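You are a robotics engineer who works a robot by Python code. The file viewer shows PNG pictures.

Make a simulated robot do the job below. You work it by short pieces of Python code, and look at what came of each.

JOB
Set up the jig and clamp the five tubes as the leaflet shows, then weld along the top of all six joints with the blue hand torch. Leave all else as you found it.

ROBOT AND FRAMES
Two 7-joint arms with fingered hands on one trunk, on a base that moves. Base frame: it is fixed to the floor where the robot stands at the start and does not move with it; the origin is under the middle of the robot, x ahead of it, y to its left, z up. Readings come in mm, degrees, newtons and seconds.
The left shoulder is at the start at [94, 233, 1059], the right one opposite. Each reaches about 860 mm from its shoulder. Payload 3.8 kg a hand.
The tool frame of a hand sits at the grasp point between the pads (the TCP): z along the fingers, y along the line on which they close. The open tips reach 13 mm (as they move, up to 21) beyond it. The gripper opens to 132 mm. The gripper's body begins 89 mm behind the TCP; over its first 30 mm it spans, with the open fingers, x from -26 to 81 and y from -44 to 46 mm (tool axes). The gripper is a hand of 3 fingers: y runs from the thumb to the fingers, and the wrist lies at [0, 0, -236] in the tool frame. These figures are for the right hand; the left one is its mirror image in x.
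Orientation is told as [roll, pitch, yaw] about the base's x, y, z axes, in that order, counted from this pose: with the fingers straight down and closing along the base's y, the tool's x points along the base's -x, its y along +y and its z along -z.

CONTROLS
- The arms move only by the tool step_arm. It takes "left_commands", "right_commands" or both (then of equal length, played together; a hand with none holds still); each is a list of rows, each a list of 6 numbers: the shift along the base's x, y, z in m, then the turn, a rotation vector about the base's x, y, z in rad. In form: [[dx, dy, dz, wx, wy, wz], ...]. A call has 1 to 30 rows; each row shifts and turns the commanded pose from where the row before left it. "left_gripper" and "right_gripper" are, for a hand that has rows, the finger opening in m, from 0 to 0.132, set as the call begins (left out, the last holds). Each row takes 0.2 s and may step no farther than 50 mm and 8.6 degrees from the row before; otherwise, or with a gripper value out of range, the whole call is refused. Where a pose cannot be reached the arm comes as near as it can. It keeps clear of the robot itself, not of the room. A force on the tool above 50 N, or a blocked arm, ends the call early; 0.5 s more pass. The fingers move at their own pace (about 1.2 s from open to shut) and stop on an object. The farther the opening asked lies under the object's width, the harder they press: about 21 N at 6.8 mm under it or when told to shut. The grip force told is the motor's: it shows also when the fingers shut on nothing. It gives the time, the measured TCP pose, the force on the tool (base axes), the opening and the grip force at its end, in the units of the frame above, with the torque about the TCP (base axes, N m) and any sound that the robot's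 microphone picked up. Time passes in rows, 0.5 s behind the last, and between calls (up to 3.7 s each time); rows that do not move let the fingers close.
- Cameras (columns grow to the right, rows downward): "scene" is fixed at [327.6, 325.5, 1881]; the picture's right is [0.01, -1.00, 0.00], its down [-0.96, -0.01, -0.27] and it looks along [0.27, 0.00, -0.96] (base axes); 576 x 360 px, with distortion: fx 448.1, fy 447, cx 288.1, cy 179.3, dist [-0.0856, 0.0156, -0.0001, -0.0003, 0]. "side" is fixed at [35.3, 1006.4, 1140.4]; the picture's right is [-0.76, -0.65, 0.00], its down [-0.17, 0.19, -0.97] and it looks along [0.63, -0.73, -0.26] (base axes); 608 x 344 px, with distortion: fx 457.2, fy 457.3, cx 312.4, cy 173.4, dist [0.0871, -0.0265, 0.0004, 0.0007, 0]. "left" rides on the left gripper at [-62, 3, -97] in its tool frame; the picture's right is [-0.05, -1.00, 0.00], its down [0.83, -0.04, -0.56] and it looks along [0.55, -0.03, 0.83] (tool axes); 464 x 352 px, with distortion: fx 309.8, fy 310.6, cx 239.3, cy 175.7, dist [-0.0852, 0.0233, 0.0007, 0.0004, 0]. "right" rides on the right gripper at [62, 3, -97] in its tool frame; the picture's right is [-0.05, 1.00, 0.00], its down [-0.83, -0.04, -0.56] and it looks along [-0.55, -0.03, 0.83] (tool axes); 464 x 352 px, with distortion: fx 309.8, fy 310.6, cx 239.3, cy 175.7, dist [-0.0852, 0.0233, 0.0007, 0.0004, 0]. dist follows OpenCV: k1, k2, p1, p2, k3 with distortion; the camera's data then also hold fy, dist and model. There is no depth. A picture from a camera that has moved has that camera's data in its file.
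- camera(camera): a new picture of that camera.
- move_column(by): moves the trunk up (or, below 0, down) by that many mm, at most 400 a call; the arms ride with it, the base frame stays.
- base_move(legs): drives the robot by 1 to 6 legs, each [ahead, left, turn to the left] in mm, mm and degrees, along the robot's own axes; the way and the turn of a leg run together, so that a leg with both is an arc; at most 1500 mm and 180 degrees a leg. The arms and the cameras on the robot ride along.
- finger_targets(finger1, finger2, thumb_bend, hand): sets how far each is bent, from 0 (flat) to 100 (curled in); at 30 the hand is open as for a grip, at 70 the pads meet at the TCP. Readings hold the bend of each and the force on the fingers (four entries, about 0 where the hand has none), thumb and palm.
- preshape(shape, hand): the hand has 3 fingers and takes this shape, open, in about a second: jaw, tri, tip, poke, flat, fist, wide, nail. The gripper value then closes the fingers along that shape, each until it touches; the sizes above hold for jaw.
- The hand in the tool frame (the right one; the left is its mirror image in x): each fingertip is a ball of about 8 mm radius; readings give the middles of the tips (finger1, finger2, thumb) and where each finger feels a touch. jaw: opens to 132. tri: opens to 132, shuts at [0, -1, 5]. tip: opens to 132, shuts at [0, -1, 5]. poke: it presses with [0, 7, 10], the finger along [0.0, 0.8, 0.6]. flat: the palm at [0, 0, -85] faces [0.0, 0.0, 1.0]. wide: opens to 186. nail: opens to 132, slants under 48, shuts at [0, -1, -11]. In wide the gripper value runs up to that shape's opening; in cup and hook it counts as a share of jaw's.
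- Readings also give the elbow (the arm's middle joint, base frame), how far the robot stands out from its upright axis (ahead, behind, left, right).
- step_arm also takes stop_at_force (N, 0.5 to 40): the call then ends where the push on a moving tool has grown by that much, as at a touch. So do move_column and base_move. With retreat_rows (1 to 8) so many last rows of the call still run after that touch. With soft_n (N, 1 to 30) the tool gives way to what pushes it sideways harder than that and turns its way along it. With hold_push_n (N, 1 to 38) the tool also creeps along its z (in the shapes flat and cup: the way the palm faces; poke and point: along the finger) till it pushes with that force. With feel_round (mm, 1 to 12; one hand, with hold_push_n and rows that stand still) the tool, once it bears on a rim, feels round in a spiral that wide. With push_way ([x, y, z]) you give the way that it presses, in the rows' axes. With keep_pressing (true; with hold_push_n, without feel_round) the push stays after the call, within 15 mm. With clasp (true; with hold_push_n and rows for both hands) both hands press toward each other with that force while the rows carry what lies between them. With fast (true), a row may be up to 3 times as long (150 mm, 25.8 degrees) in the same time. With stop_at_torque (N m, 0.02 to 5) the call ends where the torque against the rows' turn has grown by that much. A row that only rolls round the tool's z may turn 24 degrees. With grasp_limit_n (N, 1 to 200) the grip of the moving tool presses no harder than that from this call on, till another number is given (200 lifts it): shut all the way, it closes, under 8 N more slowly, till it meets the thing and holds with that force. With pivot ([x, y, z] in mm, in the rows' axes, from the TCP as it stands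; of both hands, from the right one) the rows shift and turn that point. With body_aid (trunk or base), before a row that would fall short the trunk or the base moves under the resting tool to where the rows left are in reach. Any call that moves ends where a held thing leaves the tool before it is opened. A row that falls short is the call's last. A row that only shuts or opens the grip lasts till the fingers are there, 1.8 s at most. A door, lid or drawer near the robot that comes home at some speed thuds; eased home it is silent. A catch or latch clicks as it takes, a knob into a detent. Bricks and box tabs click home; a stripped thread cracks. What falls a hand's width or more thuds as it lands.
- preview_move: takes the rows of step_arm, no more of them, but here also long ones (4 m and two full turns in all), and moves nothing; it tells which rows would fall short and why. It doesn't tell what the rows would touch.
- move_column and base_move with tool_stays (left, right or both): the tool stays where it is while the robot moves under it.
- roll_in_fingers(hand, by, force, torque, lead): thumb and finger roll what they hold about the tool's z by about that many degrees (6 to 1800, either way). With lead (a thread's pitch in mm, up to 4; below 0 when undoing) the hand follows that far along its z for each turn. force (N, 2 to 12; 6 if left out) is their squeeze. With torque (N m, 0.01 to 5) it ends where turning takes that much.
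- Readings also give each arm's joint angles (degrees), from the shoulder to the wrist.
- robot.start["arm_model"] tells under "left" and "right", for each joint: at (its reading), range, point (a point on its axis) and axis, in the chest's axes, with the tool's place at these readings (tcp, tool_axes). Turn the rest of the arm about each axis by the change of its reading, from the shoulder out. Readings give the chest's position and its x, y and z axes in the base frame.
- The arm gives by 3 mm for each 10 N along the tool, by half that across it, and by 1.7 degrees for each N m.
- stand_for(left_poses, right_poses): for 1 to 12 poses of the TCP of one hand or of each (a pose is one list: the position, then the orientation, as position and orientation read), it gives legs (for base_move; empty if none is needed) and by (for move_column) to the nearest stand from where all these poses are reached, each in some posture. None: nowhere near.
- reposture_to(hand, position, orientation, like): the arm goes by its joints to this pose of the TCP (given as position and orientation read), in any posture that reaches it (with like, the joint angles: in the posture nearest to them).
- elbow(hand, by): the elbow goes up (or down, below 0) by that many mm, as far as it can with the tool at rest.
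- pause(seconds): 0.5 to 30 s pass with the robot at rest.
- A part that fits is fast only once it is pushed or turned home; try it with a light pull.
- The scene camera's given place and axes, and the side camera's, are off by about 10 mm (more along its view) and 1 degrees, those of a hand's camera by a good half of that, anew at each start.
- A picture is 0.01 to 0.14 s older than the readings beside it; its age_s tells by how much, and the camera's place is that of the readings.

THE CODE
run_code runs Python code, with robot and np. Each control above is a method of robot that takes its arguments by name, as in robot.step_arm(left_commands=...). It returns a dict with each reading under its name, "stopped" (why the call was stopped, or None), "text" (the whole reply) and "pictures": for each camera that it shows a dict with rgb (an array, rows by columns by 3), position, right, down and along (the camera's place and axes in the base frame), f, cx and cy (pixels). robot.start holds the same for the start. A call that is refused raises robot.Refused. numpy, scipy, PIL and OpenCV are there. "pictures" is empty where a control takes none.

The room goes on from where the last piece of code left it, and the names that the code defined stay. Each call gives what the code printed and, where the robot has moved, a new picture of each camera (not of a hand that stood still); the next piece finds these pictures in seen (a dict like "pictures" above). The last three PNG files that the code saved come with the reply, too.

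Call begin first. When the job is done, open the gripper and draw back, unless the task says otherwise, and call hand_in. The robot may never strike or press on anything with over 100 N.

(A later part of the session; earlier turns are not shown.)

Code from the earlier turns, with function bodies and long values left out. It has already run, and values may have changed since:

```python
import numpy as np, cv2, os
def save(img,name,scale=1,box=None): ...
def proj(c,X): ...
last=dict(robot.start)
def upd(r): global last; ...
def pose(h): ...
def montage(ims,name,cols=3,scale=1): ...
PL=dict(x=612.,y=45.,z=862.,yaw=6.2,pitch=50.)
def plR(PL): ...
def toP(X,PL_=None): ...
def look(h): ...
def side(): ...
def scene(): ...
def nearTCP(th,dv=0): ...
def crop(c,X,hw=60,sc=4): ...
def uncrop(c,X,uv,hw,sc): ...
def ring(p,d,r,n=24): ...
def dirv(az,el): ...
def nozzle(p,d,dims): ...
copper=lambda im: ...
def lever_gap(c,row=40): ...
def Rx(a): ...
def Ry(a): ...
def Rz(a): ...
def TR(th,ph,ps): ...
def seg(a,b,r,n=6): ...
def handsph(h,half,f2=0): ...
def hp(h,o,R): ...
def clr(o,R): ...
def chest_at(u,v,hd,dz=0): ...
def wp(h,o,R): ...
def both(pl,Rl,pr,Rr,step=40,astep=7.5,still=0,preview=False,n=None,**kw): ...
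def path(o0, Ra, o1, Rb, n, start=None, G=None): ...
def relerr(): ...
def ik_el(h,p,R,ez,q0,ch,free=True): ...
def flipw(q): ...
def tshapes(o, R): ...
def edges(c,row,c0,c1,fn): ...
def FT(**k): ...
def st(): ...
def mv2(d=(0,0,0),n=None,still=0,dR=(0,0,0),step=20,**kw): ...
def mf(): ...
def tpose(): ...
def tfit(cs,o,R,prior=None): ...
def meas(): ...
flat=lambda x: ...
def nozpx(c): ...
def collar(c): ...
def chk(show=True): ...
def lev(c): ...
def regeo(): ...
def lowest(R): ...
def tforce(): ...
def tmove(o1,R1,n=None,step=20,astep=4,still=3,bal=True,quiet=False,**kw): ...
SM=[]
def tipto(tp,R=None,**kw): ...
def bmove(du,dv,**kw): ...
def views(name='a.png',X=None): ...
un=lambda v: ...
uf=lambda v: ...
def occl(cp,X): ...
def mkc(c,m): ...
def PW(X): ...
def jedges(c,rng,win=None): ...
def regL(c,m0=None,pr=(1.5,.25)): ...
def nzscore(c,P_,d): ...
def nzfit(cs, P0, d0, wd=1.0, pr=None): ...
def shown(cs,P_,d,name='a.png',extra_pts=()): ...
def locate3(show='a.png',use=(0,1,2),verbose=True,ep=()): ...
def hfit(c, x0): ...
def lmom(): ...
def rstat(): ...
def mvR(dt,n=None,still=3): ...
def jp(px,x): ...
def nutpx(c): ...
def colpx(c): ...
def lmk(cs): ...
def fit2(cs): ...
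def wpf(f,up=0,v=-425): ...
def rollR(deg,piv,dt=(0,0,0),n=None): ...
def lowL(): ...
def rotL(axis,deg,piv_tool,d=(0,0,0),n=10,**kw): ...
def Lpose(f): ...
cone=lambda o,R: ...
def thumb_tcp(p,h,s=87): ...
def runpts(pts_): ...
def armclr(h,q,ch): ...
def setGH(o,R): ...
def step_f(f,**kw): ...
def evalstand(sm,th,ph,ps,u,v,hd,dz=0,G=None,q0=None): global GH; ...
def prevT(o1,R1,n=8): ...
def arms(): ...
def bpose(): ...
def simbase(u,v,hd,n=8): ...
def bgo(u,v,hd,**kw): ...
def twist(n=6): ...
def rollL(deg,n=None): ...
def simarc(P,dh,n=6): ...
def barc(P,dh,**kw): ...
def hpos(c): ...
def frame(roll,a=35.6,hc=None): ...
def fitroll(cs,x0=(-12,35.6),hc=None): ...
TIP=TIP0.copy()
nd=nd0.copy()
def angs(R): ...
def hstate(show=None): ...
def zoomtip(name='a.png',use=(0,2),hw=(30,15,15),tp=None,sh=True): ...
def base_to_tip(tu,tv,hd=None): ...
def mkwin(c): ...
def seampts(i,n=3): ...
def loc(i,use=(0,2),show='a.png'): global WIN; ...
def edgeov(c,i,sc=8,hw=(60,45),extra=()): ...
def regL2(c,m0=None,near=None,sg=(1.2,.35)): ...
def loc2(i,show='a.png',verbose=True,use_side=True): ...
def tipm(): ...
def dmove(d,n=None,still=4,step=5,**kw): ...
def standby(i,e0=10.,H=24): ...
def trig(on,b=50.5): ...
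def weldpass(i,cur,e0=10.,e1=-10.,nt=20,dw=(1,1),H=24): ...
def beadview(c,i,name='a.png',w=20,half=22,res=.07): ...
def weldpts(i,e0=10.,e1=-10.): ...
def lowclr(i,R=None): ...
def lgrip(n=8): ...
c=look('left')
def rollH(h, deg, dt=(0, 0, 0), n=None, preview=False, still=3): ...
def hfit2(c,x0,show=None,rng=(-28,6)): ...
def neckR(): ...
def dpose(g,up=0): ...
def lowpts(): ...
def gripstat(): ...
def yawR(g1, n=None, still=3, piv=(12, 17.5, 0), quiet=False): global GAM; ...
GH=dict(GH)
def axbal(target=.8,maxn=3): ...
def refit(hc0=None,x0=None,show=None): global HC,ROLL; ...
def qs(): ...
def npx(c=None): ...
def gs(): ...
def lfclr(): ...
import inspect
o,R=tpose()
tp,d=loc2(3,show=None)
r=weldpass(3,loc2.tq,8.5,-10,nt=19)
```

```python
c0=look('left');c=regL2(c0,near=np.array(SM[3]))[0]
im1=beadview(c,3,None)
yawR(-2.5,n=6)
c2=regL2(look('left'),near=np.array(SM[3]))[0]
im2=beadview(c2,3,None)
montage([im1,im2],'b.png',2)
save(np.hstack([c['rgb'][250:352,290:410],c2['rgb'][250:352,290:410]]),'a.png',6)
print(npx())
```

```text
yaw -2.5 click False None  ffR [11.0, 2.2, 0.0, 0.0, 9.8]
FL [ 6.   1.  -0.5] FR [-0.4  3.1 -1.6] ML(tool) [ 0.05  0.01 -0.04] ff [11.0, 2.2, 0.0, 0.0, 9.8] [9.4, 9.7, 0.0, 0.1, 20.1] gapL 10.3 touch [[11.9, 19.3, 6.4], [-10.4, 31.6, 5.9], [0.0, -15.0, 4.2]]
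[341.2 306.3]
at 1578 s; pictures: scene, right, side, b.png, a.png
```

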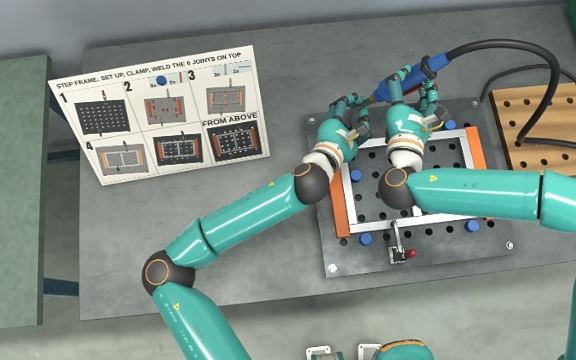

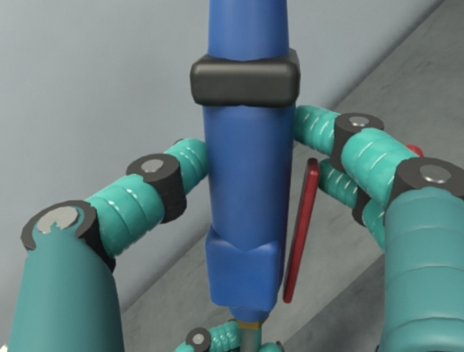

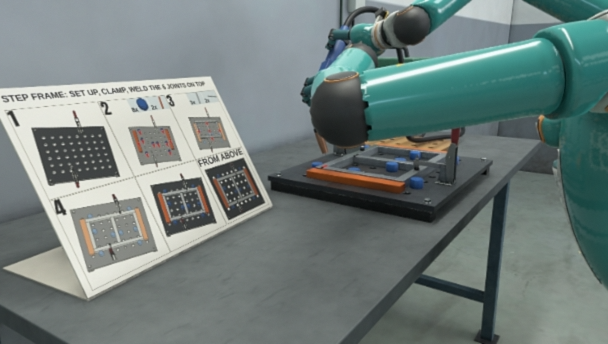

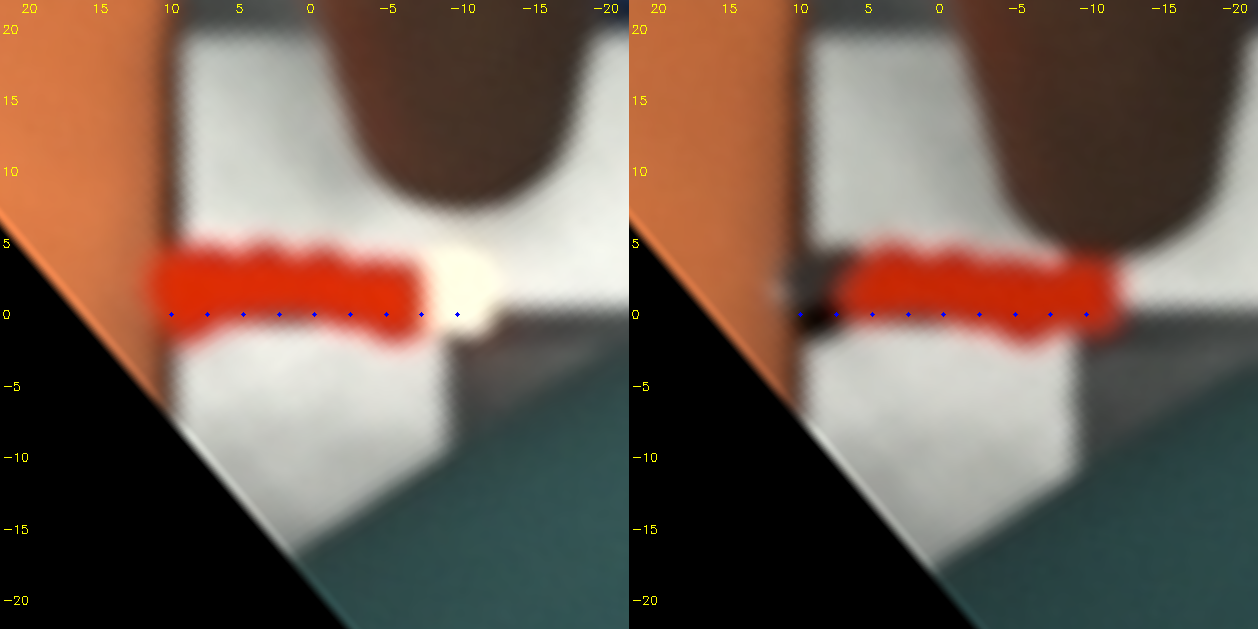

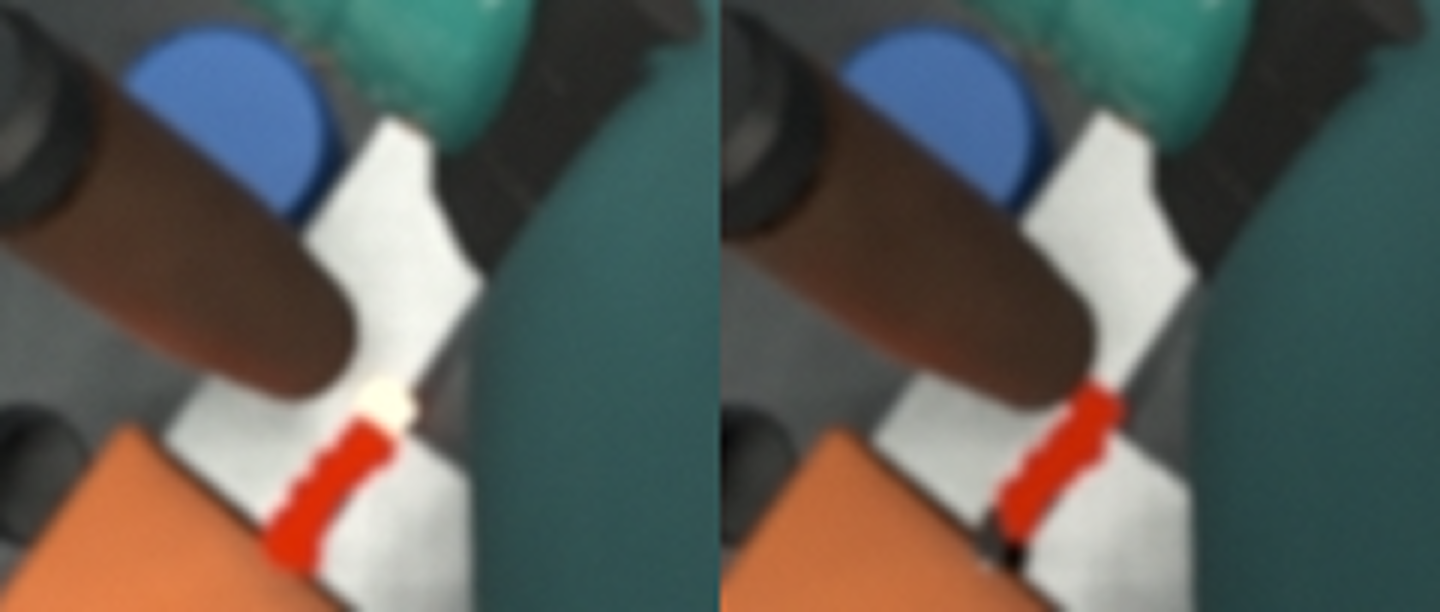

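```python
WS=18.3
o,R=tpose();tmove(o+[0,0,26],R,step=7)
c=regL2(look('left'),near=np.array(SM[3]))[0]
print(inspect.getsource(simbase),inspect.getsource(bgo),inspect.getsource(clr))
print(lowclr(0),lowclr(1),lowclr(4))
beadview(c,3,'b.png');print(npx())
```

```text
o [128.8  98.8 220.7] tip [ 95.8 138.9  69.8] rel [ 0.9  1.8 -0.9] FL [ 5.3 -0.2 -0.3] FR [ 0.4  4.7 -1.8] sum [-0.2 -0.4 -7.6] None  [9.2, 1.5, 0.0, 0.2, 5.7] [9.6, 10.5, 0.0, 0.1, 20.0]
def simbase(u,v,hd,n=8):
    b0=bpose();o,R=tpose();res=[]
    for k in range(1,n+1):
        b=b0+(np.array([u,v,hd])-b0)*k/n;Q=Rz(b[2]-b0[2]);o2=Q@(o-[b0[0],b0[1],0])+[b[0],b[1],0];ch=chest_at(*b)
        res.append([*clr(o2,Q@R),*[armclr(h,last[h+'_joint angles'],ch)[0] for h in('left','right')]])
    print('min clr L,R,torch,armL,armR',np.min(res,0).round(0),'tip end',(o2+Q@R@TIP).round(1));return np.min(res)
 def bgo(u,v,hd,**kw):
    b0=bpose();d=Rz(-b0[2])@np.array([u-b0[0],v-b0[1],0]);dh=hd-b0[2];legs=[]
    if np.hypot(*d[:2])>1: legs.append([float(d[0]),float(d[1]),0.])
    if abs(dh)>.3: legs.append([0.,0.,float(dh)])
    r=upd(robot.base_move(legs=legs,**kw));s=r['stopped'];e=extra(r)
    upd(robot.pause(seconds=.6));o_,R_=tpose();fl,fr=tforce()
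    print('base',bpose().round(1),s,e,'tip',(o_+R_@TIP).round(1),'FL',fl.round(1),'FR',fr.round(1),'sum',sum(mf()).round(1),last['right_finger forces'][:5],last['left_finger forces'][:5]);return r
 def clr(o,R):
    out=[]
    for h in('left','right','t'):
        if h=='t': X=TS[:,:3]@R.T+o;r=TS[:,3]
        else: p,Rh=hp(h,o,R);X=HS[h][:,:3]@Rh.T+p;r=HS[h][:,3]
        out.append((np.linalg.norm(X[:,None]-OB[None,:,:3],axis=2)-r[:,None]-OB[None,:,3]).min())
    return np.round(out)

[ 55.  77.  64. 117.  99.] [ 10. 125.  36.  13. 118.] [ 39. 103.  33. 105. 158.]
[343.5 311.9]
at 1580 s; pictures: scene, right, left, side, b.png
```

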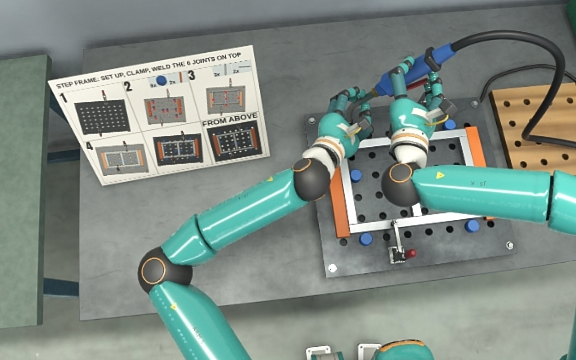

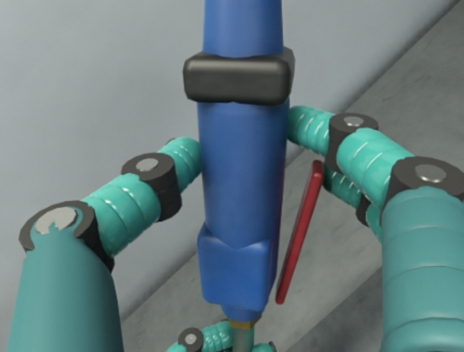

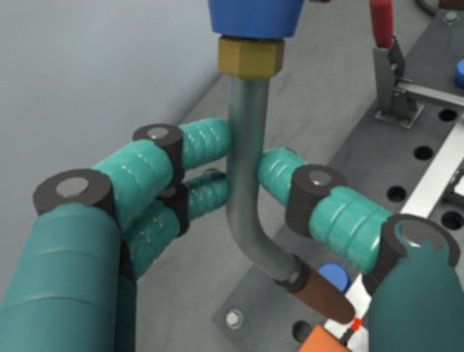

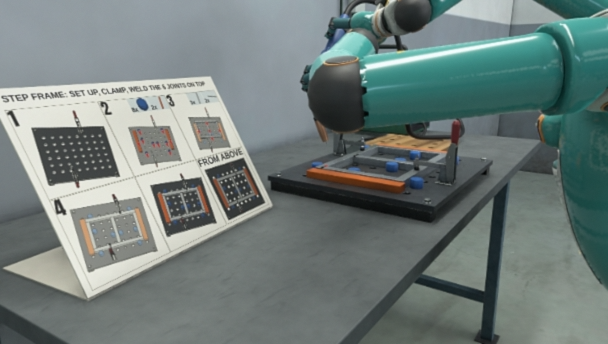

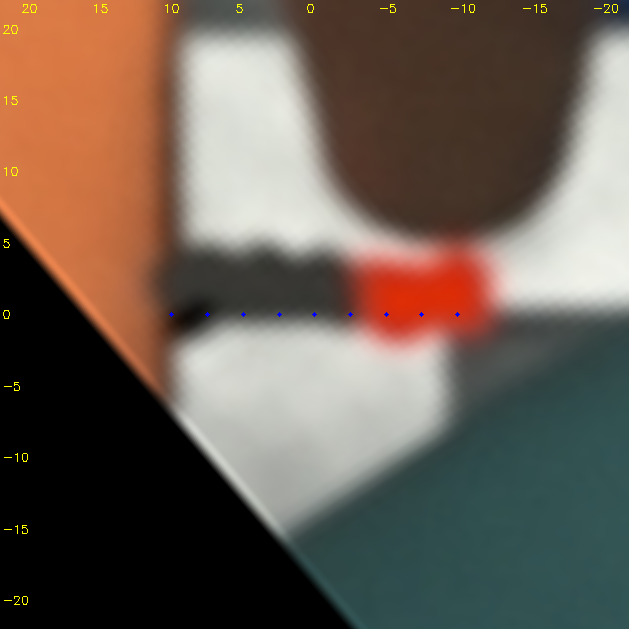

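```python
upd(robot.pause(seconds=2));st();rstat();print(last['left_touch'],npx(),collar(look('right')))
cs=[regL2(look('left'),near=np.array(SM[3]))[0] for k in range(4)]
im=np.mean([beadview(c,3,None).astype(float) for c in cs],0)
save(np.clip(255*(im/255)**.6,0,255).astype(np.uint8),'b.png')
im=np.mean([c['rgb'].astype(float) for c in cs],0)[290:352,320:390]
save(np.clip(255*(im/255)**.6,0,255).astype(np.uint8),'a.png',10)
```

```text
t 1582.1 bend [60.0, 53.0, 61.0] ff [10.5, 2.1, 0.0, 0.1, 7.9, 0.0] tips [[11.7, 24.4, 6.3], [-11.6, 36.5, 4.5], [0.1, -22.6, 4.1]] 
   FR [0.4, -3.7, -2.5] [0.16, 0.01, -0.08] FL [-0.6, 3.2, -3.4] [0.0, 0.06, -0.02] gapL 9.9 20.7 [8.7, 10.1, 0.0, 0.0, 19.1, 0.1]
FL [4.8 0.2 0. ] FR [ 0.8  4.6 -2.1] ML(tool) [ 0.05  0.03 -0.02] ff [10.5, 2.1, 0.0, 0.1, 7.9] [8.7, 10.1, 0.0, 0.0, 19.1] gapL 9.9 touch [[11.4, 18.9, 6.7], [-11.3, 30.3, 6.1], [-0.8, -15.8, 4.1]]
[[-11.8, 7.7, 5.0], [11.1, 7.0, 4.9], [0.5, -6.8, 4.3]] [341.6 310.2] [ 57.3 103.3 206.9 285.6 206.5 295.8]
at 1582 s; pictures: scene, side, b.png, a.png
```

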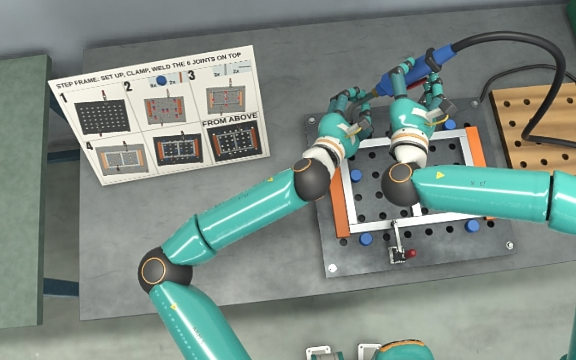

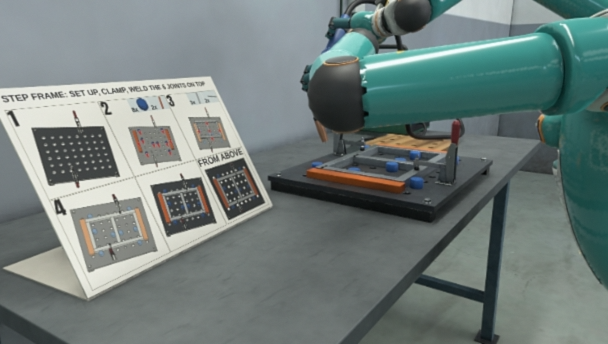

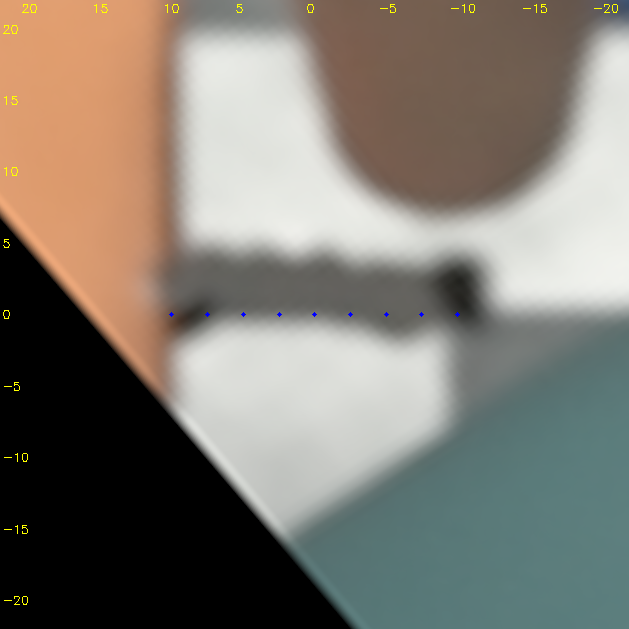

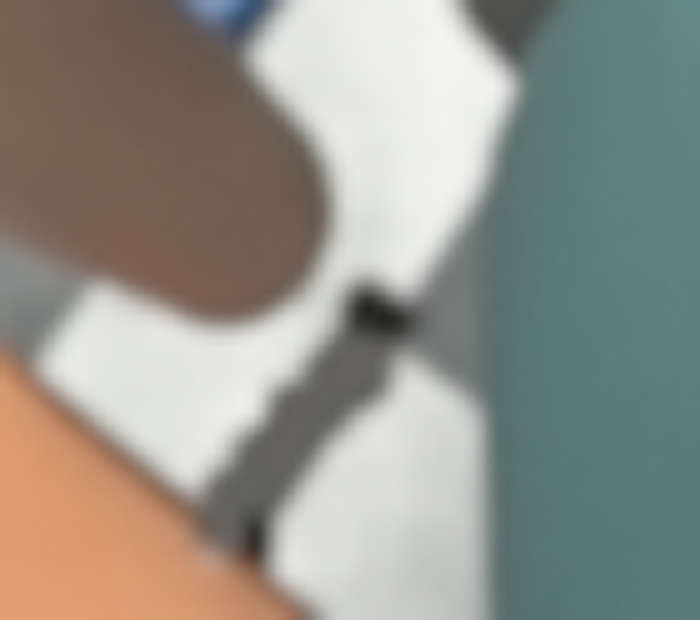

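```python
base_to_tip(-82,155);rstat();print(npx(),lowclr(0),lfclr())
```

```text
min clr L,R,torch,armL,armR [ 83. 123.  83. 154. 145.] tip end [-82. 155.  70.]
base [-709.9  138.9   -4.1] None  tip [-80.6 155.1  69.5] FL [4.6 0.6 0.2] FR [ 1.1  4.5 -2.8] sum [-0.2 -1.  -8. ] [10.3, 2.2, 0.0, 0.0, 8.0] [8.5, 9.9, 0.0, 0.1, 19.3]
FL [4.6 0.6 0.2] FR [ 1.1  4.5 -2.8] ML(tool) [0.06 0.02 0.05] ff [10.3, 2.2, 0.0, 0.0, 8.0] [8.5, 9.9, 0.0, 0.1, 19.3] gapL 9.9 touch [[11.8, 18.4, 6.4], [-11.2, 29.8, 6.0], [-0.3, -16.0, 3.6]]
[341.2 312.8] [ 55.  77.  64. 117.  98.] 346
at 1585 s; pictures: scene, right, left, side
```

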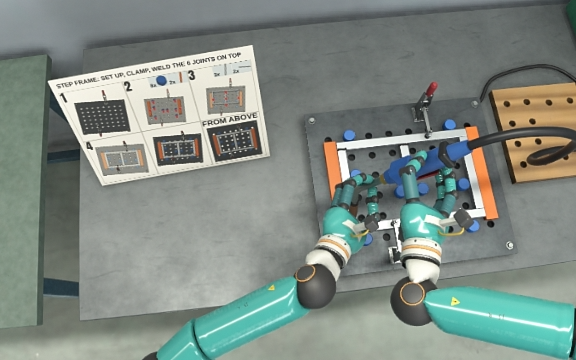

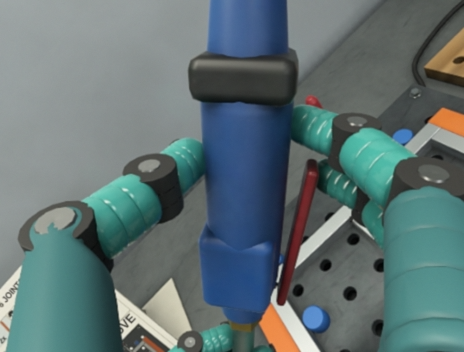

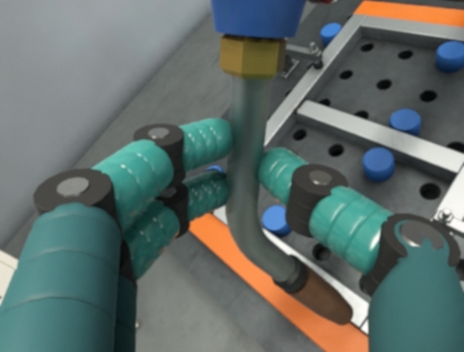

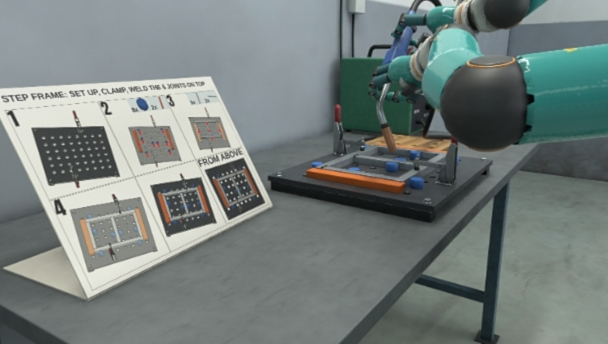

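```python
tp,d=loc2(0);print(d.round(3),(tpose()[1]@nd).round(3))
im=np.mean([scene()['rgb'].astype(float) for k in range(5)],0)
save(im[120:180,320:490].astype(np.uint8),'b.png',7)
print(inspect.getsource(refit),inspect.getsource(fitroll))
```

```text
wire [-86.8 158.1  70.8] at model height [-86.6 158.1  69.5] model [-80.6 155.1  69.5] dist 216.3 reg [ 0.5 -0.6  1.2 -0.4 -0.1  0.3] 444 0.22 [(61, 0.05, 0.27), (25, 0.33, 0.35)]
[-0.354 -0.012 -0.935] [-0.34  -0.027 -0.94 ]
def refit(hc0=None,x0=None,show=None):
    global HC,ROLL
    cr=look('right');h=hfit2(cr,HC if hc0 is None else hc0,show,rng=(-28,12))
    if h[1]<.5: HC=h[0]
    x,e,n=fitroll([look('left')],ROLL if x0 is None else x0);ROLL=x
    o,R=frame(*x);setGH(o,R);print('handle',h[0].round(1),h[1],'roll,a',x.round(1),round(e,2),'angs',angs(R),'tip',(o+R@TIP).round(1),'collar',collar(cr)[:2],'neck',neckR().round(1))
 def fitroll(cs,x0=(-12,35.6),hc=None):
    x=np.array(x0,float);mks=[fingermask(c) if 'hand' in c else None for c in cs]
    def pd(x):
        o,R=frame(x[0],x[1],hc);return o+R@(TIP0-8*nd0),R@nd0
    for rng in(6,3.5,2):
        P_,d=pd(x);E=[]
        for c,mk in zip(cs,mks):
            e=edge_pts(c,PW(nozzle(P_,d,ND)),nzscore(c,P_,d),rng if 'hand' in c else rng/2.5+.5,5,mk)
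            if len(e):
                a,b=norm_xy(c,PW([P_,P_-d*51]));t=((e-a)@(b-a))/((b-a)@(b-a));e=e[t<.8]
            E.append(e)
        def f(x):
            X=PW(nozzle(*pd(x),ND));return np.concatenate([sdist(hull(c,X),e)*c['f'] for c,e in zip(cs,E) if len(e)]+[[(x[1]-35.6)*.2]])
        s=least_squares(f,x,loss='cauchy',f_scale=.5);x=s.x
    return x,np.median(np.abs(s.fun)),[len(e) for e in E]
at 1585 s; pictures: a.png, b.png
```

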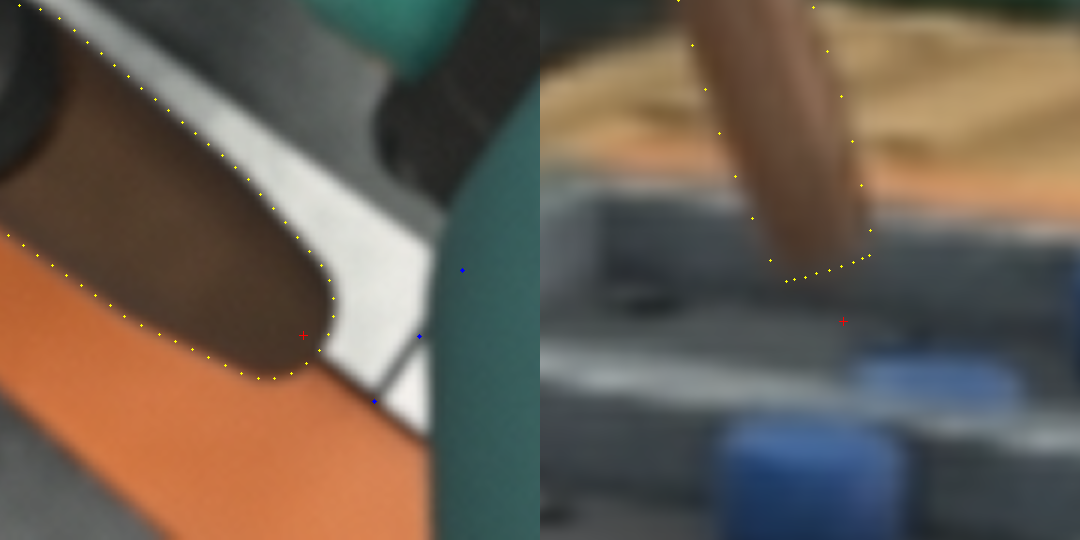

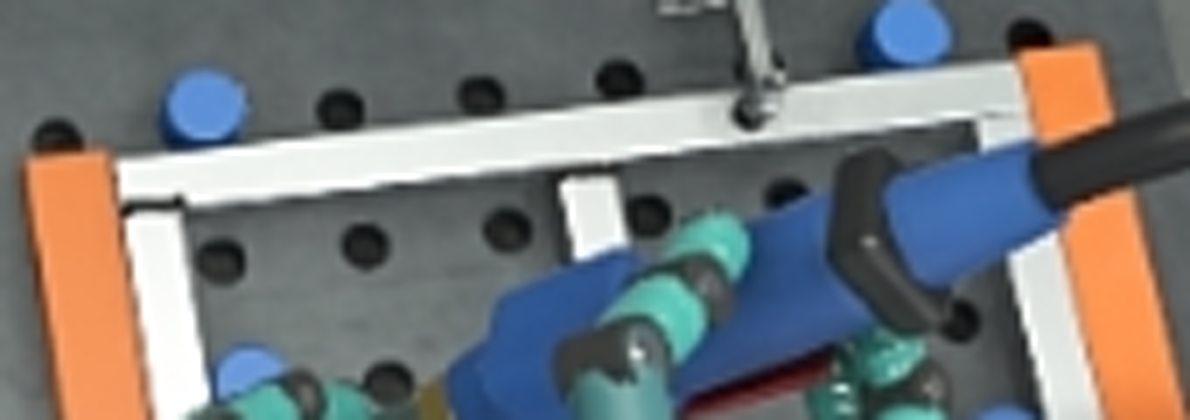

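```python
def sync(i,use_side=True,show=None,dw=0.):
    # refit the torch in the hands, then shift the model on to the measured tip
    refit();tp,d=loc2(i,show=show,use_side=use_side);o,R=tpose();t=tp+[0,0,dw] if use_side else loc2.tq
    setGH(o+t-tipm(),R);print('synced',tipm().round(1))
sync(0)
standby(0,8.5)
ck=yawR(12,n=6)
print(npx())
upd(robot.pause(seconds=2));rstat();print(npx(),tipm().round(1))
tp,d=loc2(0)
```

```text
handle [0.8 4.9] 0.45 roll,a [-12.1  33. ] 0.39 angs [ 55.6  19.7 -23.5] tip [-88.2 159.2  68.2] collar [ 56.5 102.4] neck [-140.9   -4.5   -7.1]
wire [-87.  158.2  71. ] at model height [-86.5 158.2  68.2] model [-88.2 159.2  68.2] dist 216.5 reg [ 0.6 -0.5  1.6 -0.4 -0.   0.3] 470 0.22 [(64, 0.08, 0.31), (25, 0.26, 0.33)]
synced [-87.  158.2  71. ]
standby [-85.8 157.8  43.9]
yaw 12 click True None heard: click ffR [9.8, 3.4, 0.0, 0.0, 6.7]
FL [ 3.4 -1.6  0.1] FR [ 2.2  5.7 -2.7] ML(tool) [ 0.01 -0.01 -0.02] ff [9.8, 3.4, 0.0, 0.0, 6.7] [9.5, 10.4, 0.1, 0.0, 19.1] gapL 9.9 touch [[10.7, 19.3, 7.9], [-12.9, 31.9, 6.2], [1.6, -13.3, 4.6]]
[341.5 314.3]
FL [ 3.3 -1.4  0.1] FR [ 2.3  5.8 -2.7] ML(tool) [ 0.05  0.01 -0.01] ff [9.9, 3.3, 0.0, 0.0, 6.8] [9.5, 10.7, 0.0, 0.1, 19.0] gapL 9.9 touch [[11.5, 19.7, 8.2], [-13.4, 31.6, 6.6], [1.6, -14.8, 5.0]]
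[341.3 314.3] [-85.9 157.5  43.3]
wire [-84.7 158.6  44.7] at model height [-84.5 158.6  43.3] model [-85.9 157.5  43.3] dist 215.6 reg [ 1.1 -0.2  1.6 -0.5 -0.1  0.4] 374 0.22 [(64, -0.08, 0.29), (26, 0.15, 0.61)]
at 1590 s; pictures: scene, right, left, side, a.png
```

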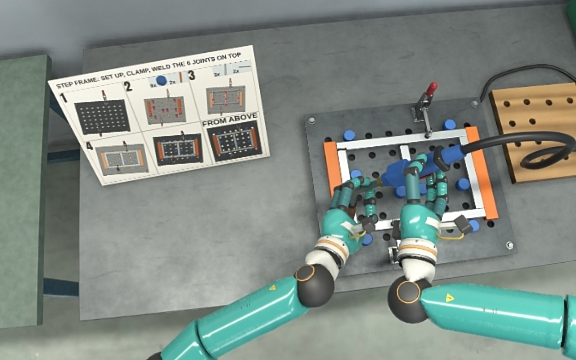

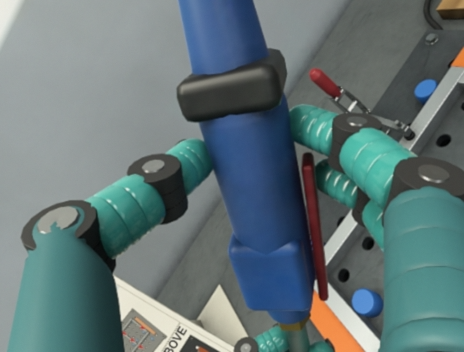

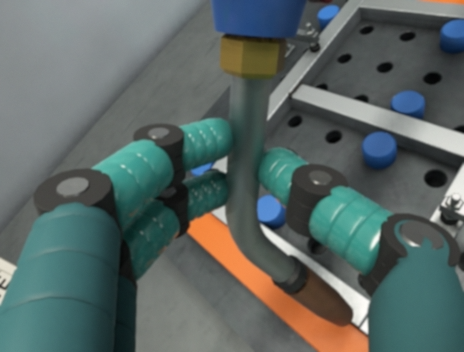

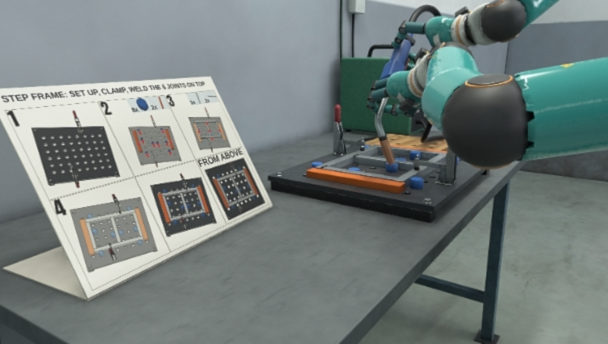

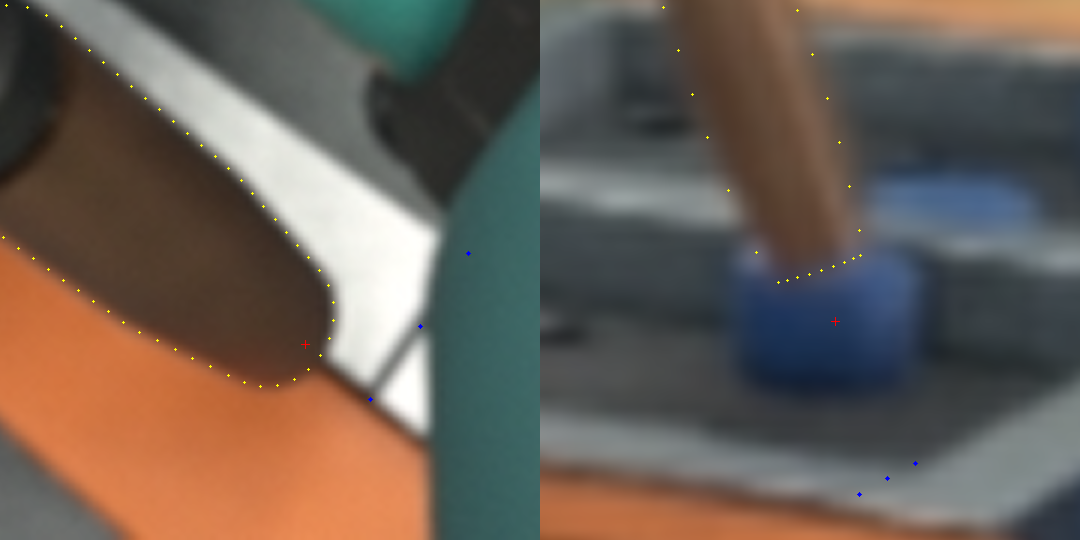

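```python
def dopass(i,cur,e0,e1,nt,off=True):
    r=weldpass(i,np.array(cur,float),e0,e1,nt=nt)
    c=regL2(look('left'),near=np.array(SM[i]))[0];im1=beadview(c,i,None)
    print(npx())
    if off: yawR(-2.5,n=6)
    c2=regL2(look('left'),near=np.array(SM[i]))[0];im2=beadview(c2,i,None)
    montage([im1,im2],'b.png',2);print(npx())
dopass(0,(-84.6,158.6,44.2),8.5,-10,19)
```

```text
pass 25 rows 5.5 s None  end [-85.4 137.1  43.4] want [-84.2 139.5  44. ] [9.5, 3.2]
[344.4 313.3]
yaw -2.5 click False None  ffR [9.9, 2.2, 0.1, 0.1, 8.9]
FL [ 5.   1.3 -1. ] FR [ 0.5  3.2 -1.7] ML(tool) [ 0.07  0.02 -0.03] ff [9.9, 2.2, 0.1, 0.1, 8.9] [9.2, 9.5, 0.1, 0.0, 20.3] gapL 9.8 touch [[12.9, 20.2, 8.5], [-11.1, 30.0, 6.3], [-0.8, -14.7, 5.9]]
[347.4 315.6]
at 1598 s; pictures: scene, right, left, side, b.png
```

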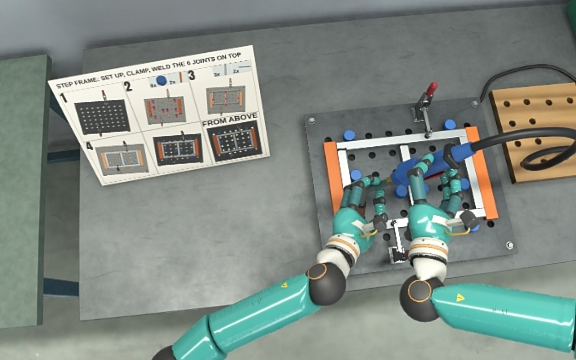

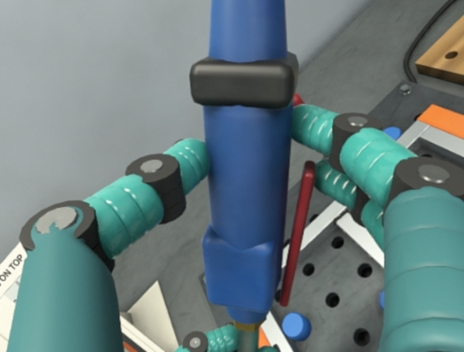

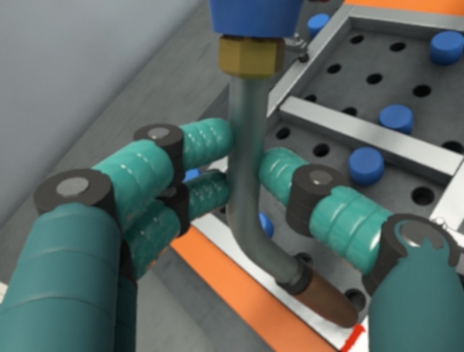

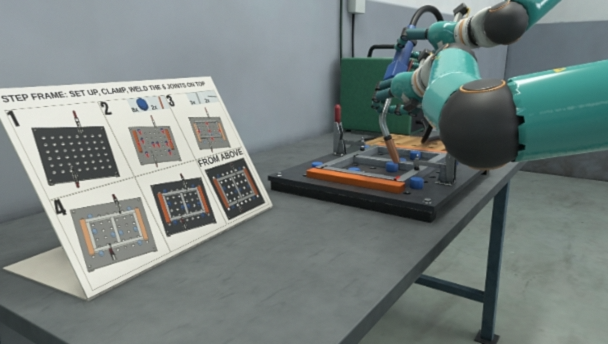

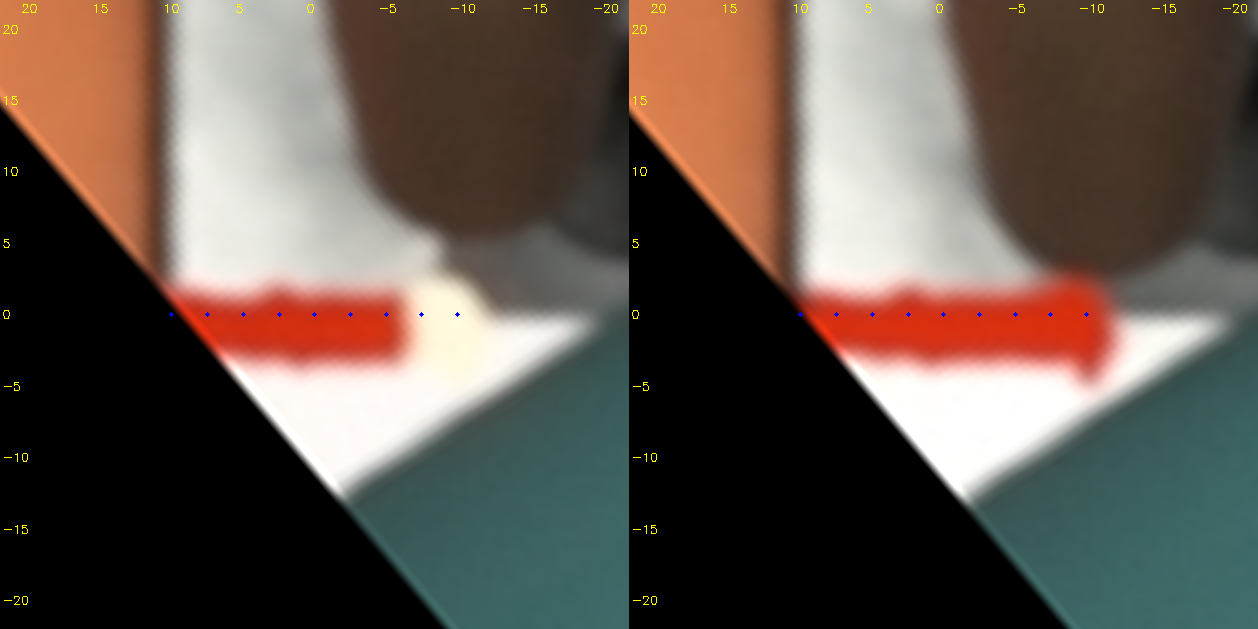

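```python
o,R=tpose();tmove(o+[0,0,28],R,step=5)
upd(robot.pause(seconds=1.5));st();rstat();print(last['left_touch'],npx())
refit(show='a.png');print(twist())
c=regL2(look('left'),near=np.array(SM[0]))[0];beadview(c,0,'b.png')
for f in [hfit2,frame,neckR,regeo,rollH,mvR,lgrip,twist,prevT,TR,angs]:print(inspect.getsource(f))
```

```text
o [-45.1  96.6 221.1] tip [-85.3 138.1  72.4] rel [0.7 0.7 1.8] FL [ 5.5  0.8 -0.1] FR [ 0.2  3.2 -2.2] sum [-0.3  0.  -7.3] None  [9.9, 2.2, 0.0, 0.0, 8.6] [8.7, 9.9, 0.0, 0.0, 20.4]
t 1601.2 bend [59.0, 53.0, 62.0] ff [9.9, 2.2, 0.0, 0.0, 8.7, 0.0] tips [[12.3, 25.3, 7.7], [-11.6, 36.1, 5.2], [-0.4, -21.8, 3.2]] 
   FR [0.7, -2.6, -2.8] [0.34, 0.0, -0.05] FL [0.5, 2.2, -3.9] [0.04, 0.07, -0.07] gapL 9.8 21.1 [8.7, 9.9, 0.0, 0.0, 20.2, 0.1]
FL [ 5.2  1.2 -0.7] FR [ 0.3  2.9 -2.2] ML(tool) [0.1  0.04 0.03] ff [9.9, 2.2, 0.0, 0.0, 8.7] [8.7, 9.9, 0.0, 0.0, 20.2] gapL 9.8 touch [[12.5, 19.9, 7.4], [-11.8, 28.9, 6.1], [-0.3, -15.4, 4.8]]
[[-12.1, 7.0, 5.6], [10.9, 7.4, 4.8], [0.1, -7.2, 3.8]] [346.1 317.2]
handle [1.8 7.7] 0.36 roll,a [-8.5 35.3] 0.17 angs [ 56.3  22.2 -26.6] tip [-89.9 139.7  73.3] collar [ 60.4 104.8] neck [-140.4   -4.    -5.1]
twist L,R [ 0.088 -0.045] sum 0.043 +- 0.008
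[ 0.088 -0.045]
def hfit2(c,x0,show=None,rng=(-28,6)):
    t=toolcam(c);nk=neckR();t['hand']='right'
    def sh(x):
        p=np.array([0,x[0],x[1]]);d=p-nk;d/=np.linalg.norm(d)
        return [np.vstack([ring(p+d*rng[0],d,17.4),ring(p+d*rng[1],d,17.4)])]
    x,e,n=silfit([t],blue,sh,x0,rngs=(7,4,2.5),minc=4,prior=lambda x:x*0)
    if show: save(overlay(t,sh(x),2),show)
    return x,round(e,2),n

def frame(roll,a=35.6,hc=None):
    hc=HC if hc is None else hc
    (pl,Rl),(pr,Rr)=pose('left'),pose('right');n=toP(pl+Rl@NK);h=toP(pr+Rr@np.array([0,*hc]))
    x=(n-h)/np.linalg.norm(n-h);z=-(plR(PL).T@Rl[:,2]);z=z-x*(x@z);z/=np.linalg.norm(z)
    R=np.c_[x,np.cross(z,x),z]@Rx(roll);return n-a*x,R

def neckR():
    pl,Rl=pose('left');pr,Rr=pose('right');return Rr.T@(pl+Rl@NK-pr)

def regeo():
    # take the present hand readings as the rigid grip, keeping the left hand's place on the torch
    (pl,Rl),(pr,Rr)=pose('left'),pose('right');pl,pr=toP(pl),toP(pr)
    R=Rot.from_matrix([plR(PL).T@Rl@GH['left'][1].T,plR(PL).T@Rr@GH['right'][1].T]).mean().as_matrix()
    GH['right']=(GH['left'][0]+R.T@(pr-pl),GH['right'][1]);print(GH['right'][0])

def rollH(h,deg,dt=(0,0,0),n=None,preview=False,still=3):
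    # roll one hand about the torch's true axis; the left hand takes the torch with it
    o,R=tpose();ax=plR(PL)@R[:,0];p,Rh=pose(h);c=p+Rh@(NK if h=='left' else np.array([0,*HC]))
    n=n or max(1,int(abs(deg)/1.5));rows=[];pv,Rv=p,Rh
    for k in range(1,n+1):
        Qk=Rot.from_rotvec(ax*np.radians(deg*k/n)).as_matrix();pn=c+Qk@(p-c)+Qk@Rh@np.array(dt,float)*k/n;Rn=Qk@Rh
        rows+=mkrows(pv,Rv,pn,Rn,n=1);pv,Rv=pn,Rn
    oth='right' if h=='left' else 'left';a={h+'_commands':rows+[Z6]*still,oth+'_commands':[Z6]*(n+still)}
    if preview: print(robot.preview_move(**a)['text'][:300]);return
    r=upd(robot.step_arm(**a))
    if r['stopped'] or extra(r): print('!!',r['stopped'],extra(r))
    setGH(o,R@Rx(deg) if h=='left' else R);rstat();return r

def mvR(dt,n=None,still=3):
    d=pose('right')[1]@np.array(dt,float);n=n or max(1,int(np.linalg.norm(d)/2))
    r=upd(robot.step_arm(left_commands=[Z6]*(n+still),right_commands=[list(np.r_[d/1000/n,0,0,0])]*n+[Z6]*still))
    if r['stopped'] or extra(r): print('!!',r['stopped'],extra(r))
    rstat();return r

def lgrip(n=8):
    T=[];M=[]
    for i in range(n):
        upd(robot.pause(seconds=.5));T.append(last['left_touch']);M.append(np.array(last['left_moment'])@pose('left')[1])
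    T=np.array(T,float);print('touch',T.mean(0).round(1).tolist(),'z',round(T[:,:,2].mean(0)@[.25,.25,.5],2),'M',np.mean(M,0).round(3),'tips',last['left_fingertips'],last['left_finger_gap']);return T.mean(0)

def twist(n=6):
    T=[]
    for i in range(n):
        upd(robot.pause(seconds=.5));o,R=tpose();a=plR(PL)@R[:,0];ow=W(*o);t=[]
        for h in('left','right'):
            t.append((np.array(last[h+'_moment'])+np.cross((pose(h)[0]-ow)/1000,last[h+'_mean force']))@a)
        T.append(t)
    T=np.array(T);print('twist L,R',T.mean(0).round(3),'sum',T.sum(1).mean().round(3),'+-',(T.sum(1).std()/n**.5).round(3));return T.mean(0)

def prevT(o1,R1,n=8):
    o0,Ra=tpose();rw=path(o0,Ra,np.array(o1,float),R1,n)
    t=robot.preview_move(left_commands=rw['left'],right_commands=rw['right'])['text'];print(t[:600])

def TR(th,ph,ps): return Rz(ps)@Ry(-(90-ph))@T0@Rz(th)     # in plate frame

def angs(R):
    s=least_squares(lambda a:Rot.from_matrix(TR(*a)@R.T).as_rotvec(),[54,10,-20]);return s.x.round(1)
at 1604 s; pictures: scene, right, left, side, a.png, b.png
```

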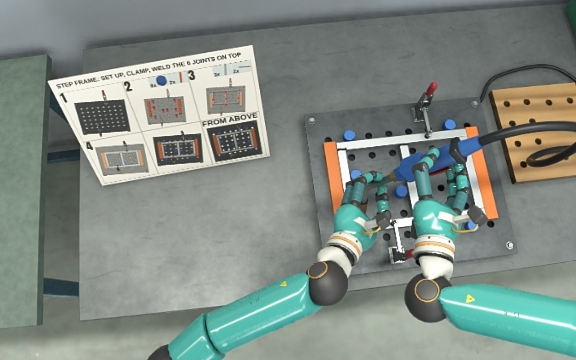

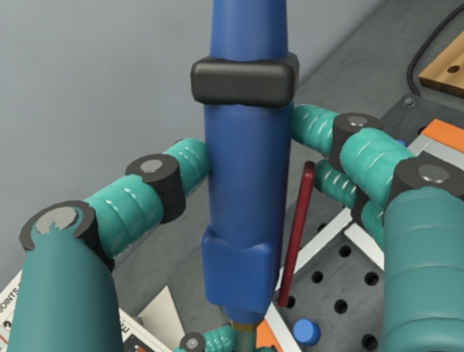

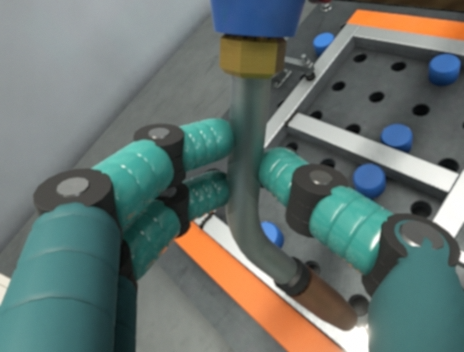

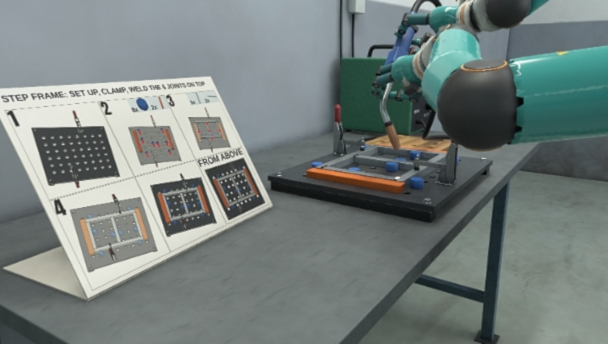

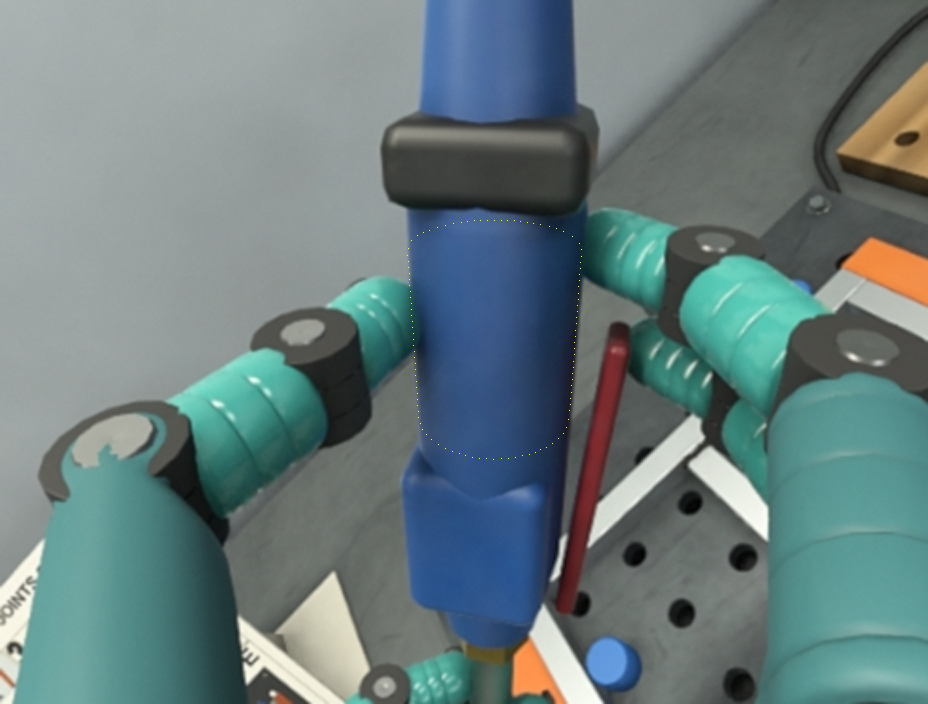

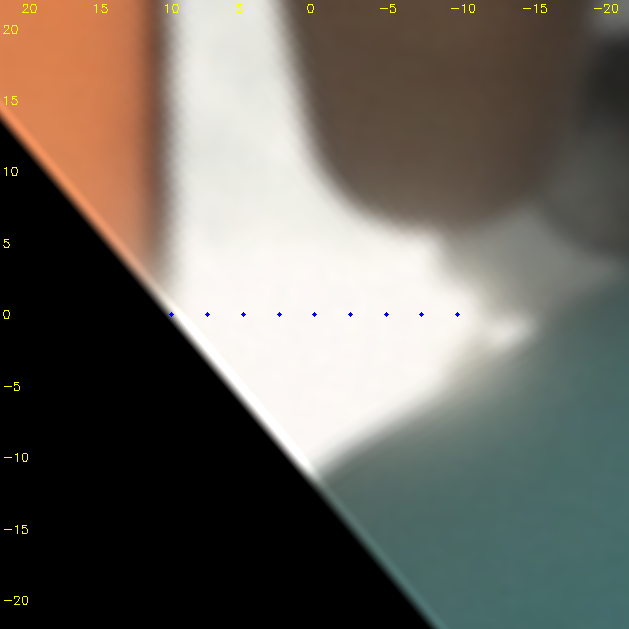

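```python
c=side();im=np.mean([side()['rgb'].astype(float) for k in range(4)],0)
u=proj(c,PW([*SM[0],20])).astype(int);save(im[u[1]-25:u[1]+20,u[0]-40:u[0]+40].astype(np.uint8),'a.png',12)
for h in('left','right'):
    p,Rh=pose(h);print(h,'z',(plR(PL).T@Rh[:,2]).round(2),'y',(plR(PL).T@Rh[:,1]).round(2),'x',(plR(PL).T@Rh[:,0]).round(2),'F tool',(np.array(last[h+'_mean force'])@Rh).round(1),last[h+'_joint angles'],toP(np.array(last[h+'_elbow'])).round())
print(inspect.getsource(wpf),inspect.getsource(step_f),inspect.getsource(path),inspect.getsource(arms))
o,R=tpose();a=angs(R);print(a,o)
for ph,dw in[(10,30),(0,60),(-10,80),(-20,100)]:
    R1=TR(a[0],ph,a[2]);print(ph,(R1@GH['right'][1][:,2]).round(2),(R1@GH['left'][1][:,2]).round(2),clr(o+[0,0,dw],R1),(o+[0,0,dw]+R1@TIP).round());prevT(o+[0,0,dw],R1)
```

```text
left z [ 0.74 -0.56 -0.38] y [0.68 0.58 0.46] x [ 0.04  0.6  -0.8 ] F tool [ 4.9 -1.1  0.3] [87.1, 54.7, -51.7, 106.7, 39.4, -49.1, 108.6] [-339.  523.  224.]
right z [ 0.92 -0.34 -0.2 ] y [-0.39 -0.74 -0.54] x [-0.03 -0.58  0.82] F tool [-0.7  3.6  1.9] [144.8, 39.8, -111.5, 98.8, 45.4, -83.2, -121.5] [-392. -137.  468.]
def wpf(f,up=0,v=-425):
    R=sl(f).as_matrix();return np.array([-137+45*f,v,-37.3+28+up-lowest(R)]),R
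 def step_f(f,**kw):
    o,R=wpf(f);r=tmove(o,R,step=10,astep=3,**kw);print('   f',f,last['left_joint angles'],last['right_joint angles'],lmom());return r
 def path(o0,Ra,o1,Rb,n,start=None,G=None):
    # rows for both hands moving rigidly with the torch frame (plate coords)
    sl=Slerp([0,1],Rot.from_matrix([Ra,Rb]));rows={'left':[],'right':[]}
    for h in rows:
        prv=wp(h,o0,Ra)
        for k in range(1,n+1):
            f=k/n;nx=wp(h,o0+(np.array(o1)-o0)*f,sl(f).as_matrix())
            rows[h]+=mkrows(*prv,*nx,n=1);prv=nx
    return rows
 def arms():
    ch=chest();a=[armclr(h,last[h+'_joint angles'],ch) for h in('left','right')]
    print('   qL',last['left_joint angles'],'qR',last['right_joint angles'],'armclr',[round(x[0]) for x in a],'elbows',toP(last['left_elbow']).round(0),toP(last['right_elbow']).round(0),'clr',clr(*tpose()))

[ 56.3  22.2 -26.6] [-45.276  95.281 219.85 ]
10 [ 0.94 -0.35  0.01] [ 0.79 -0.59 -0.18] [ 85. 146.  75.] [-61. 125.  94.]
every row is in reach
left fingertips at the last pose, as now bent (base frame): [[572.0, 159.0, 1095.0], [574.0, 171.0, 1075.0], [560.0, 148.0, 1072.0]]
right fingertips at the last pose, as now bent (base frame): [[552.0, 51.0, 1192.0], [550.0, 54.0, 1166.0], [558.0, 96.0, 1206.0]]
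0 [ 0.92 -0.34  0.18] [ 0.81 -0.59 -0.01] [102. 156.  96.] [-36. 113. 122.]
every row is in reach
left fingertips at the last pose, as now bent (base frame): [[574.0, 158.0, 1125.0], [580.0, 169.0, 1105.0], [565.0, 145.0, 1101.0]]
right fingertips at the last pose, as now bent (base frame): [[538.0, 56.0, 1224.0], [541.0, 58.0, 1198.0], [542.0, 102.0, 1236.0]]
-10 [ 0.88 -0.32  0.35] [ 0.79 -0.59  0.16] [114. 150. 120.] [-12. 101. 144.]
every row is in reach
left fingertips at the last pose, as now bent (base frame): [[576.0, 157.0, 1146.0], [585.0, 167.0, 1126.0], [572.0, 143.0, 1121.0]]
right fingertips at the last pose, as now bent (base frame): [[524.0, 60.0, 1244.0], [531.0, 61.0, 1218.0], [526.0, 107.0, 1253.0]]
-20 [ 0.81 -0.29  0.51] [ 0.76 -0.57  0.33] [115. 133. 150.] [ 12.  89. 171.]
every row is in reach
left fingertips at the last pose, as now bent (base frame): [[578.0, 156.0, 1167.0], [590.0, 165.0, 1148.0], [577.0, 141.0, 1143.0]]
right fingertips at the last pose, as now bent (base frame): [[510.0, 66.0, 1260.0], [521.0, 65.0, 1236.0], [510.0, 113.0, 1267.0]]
at 1604 s; pictures: scene, side, a.png
```

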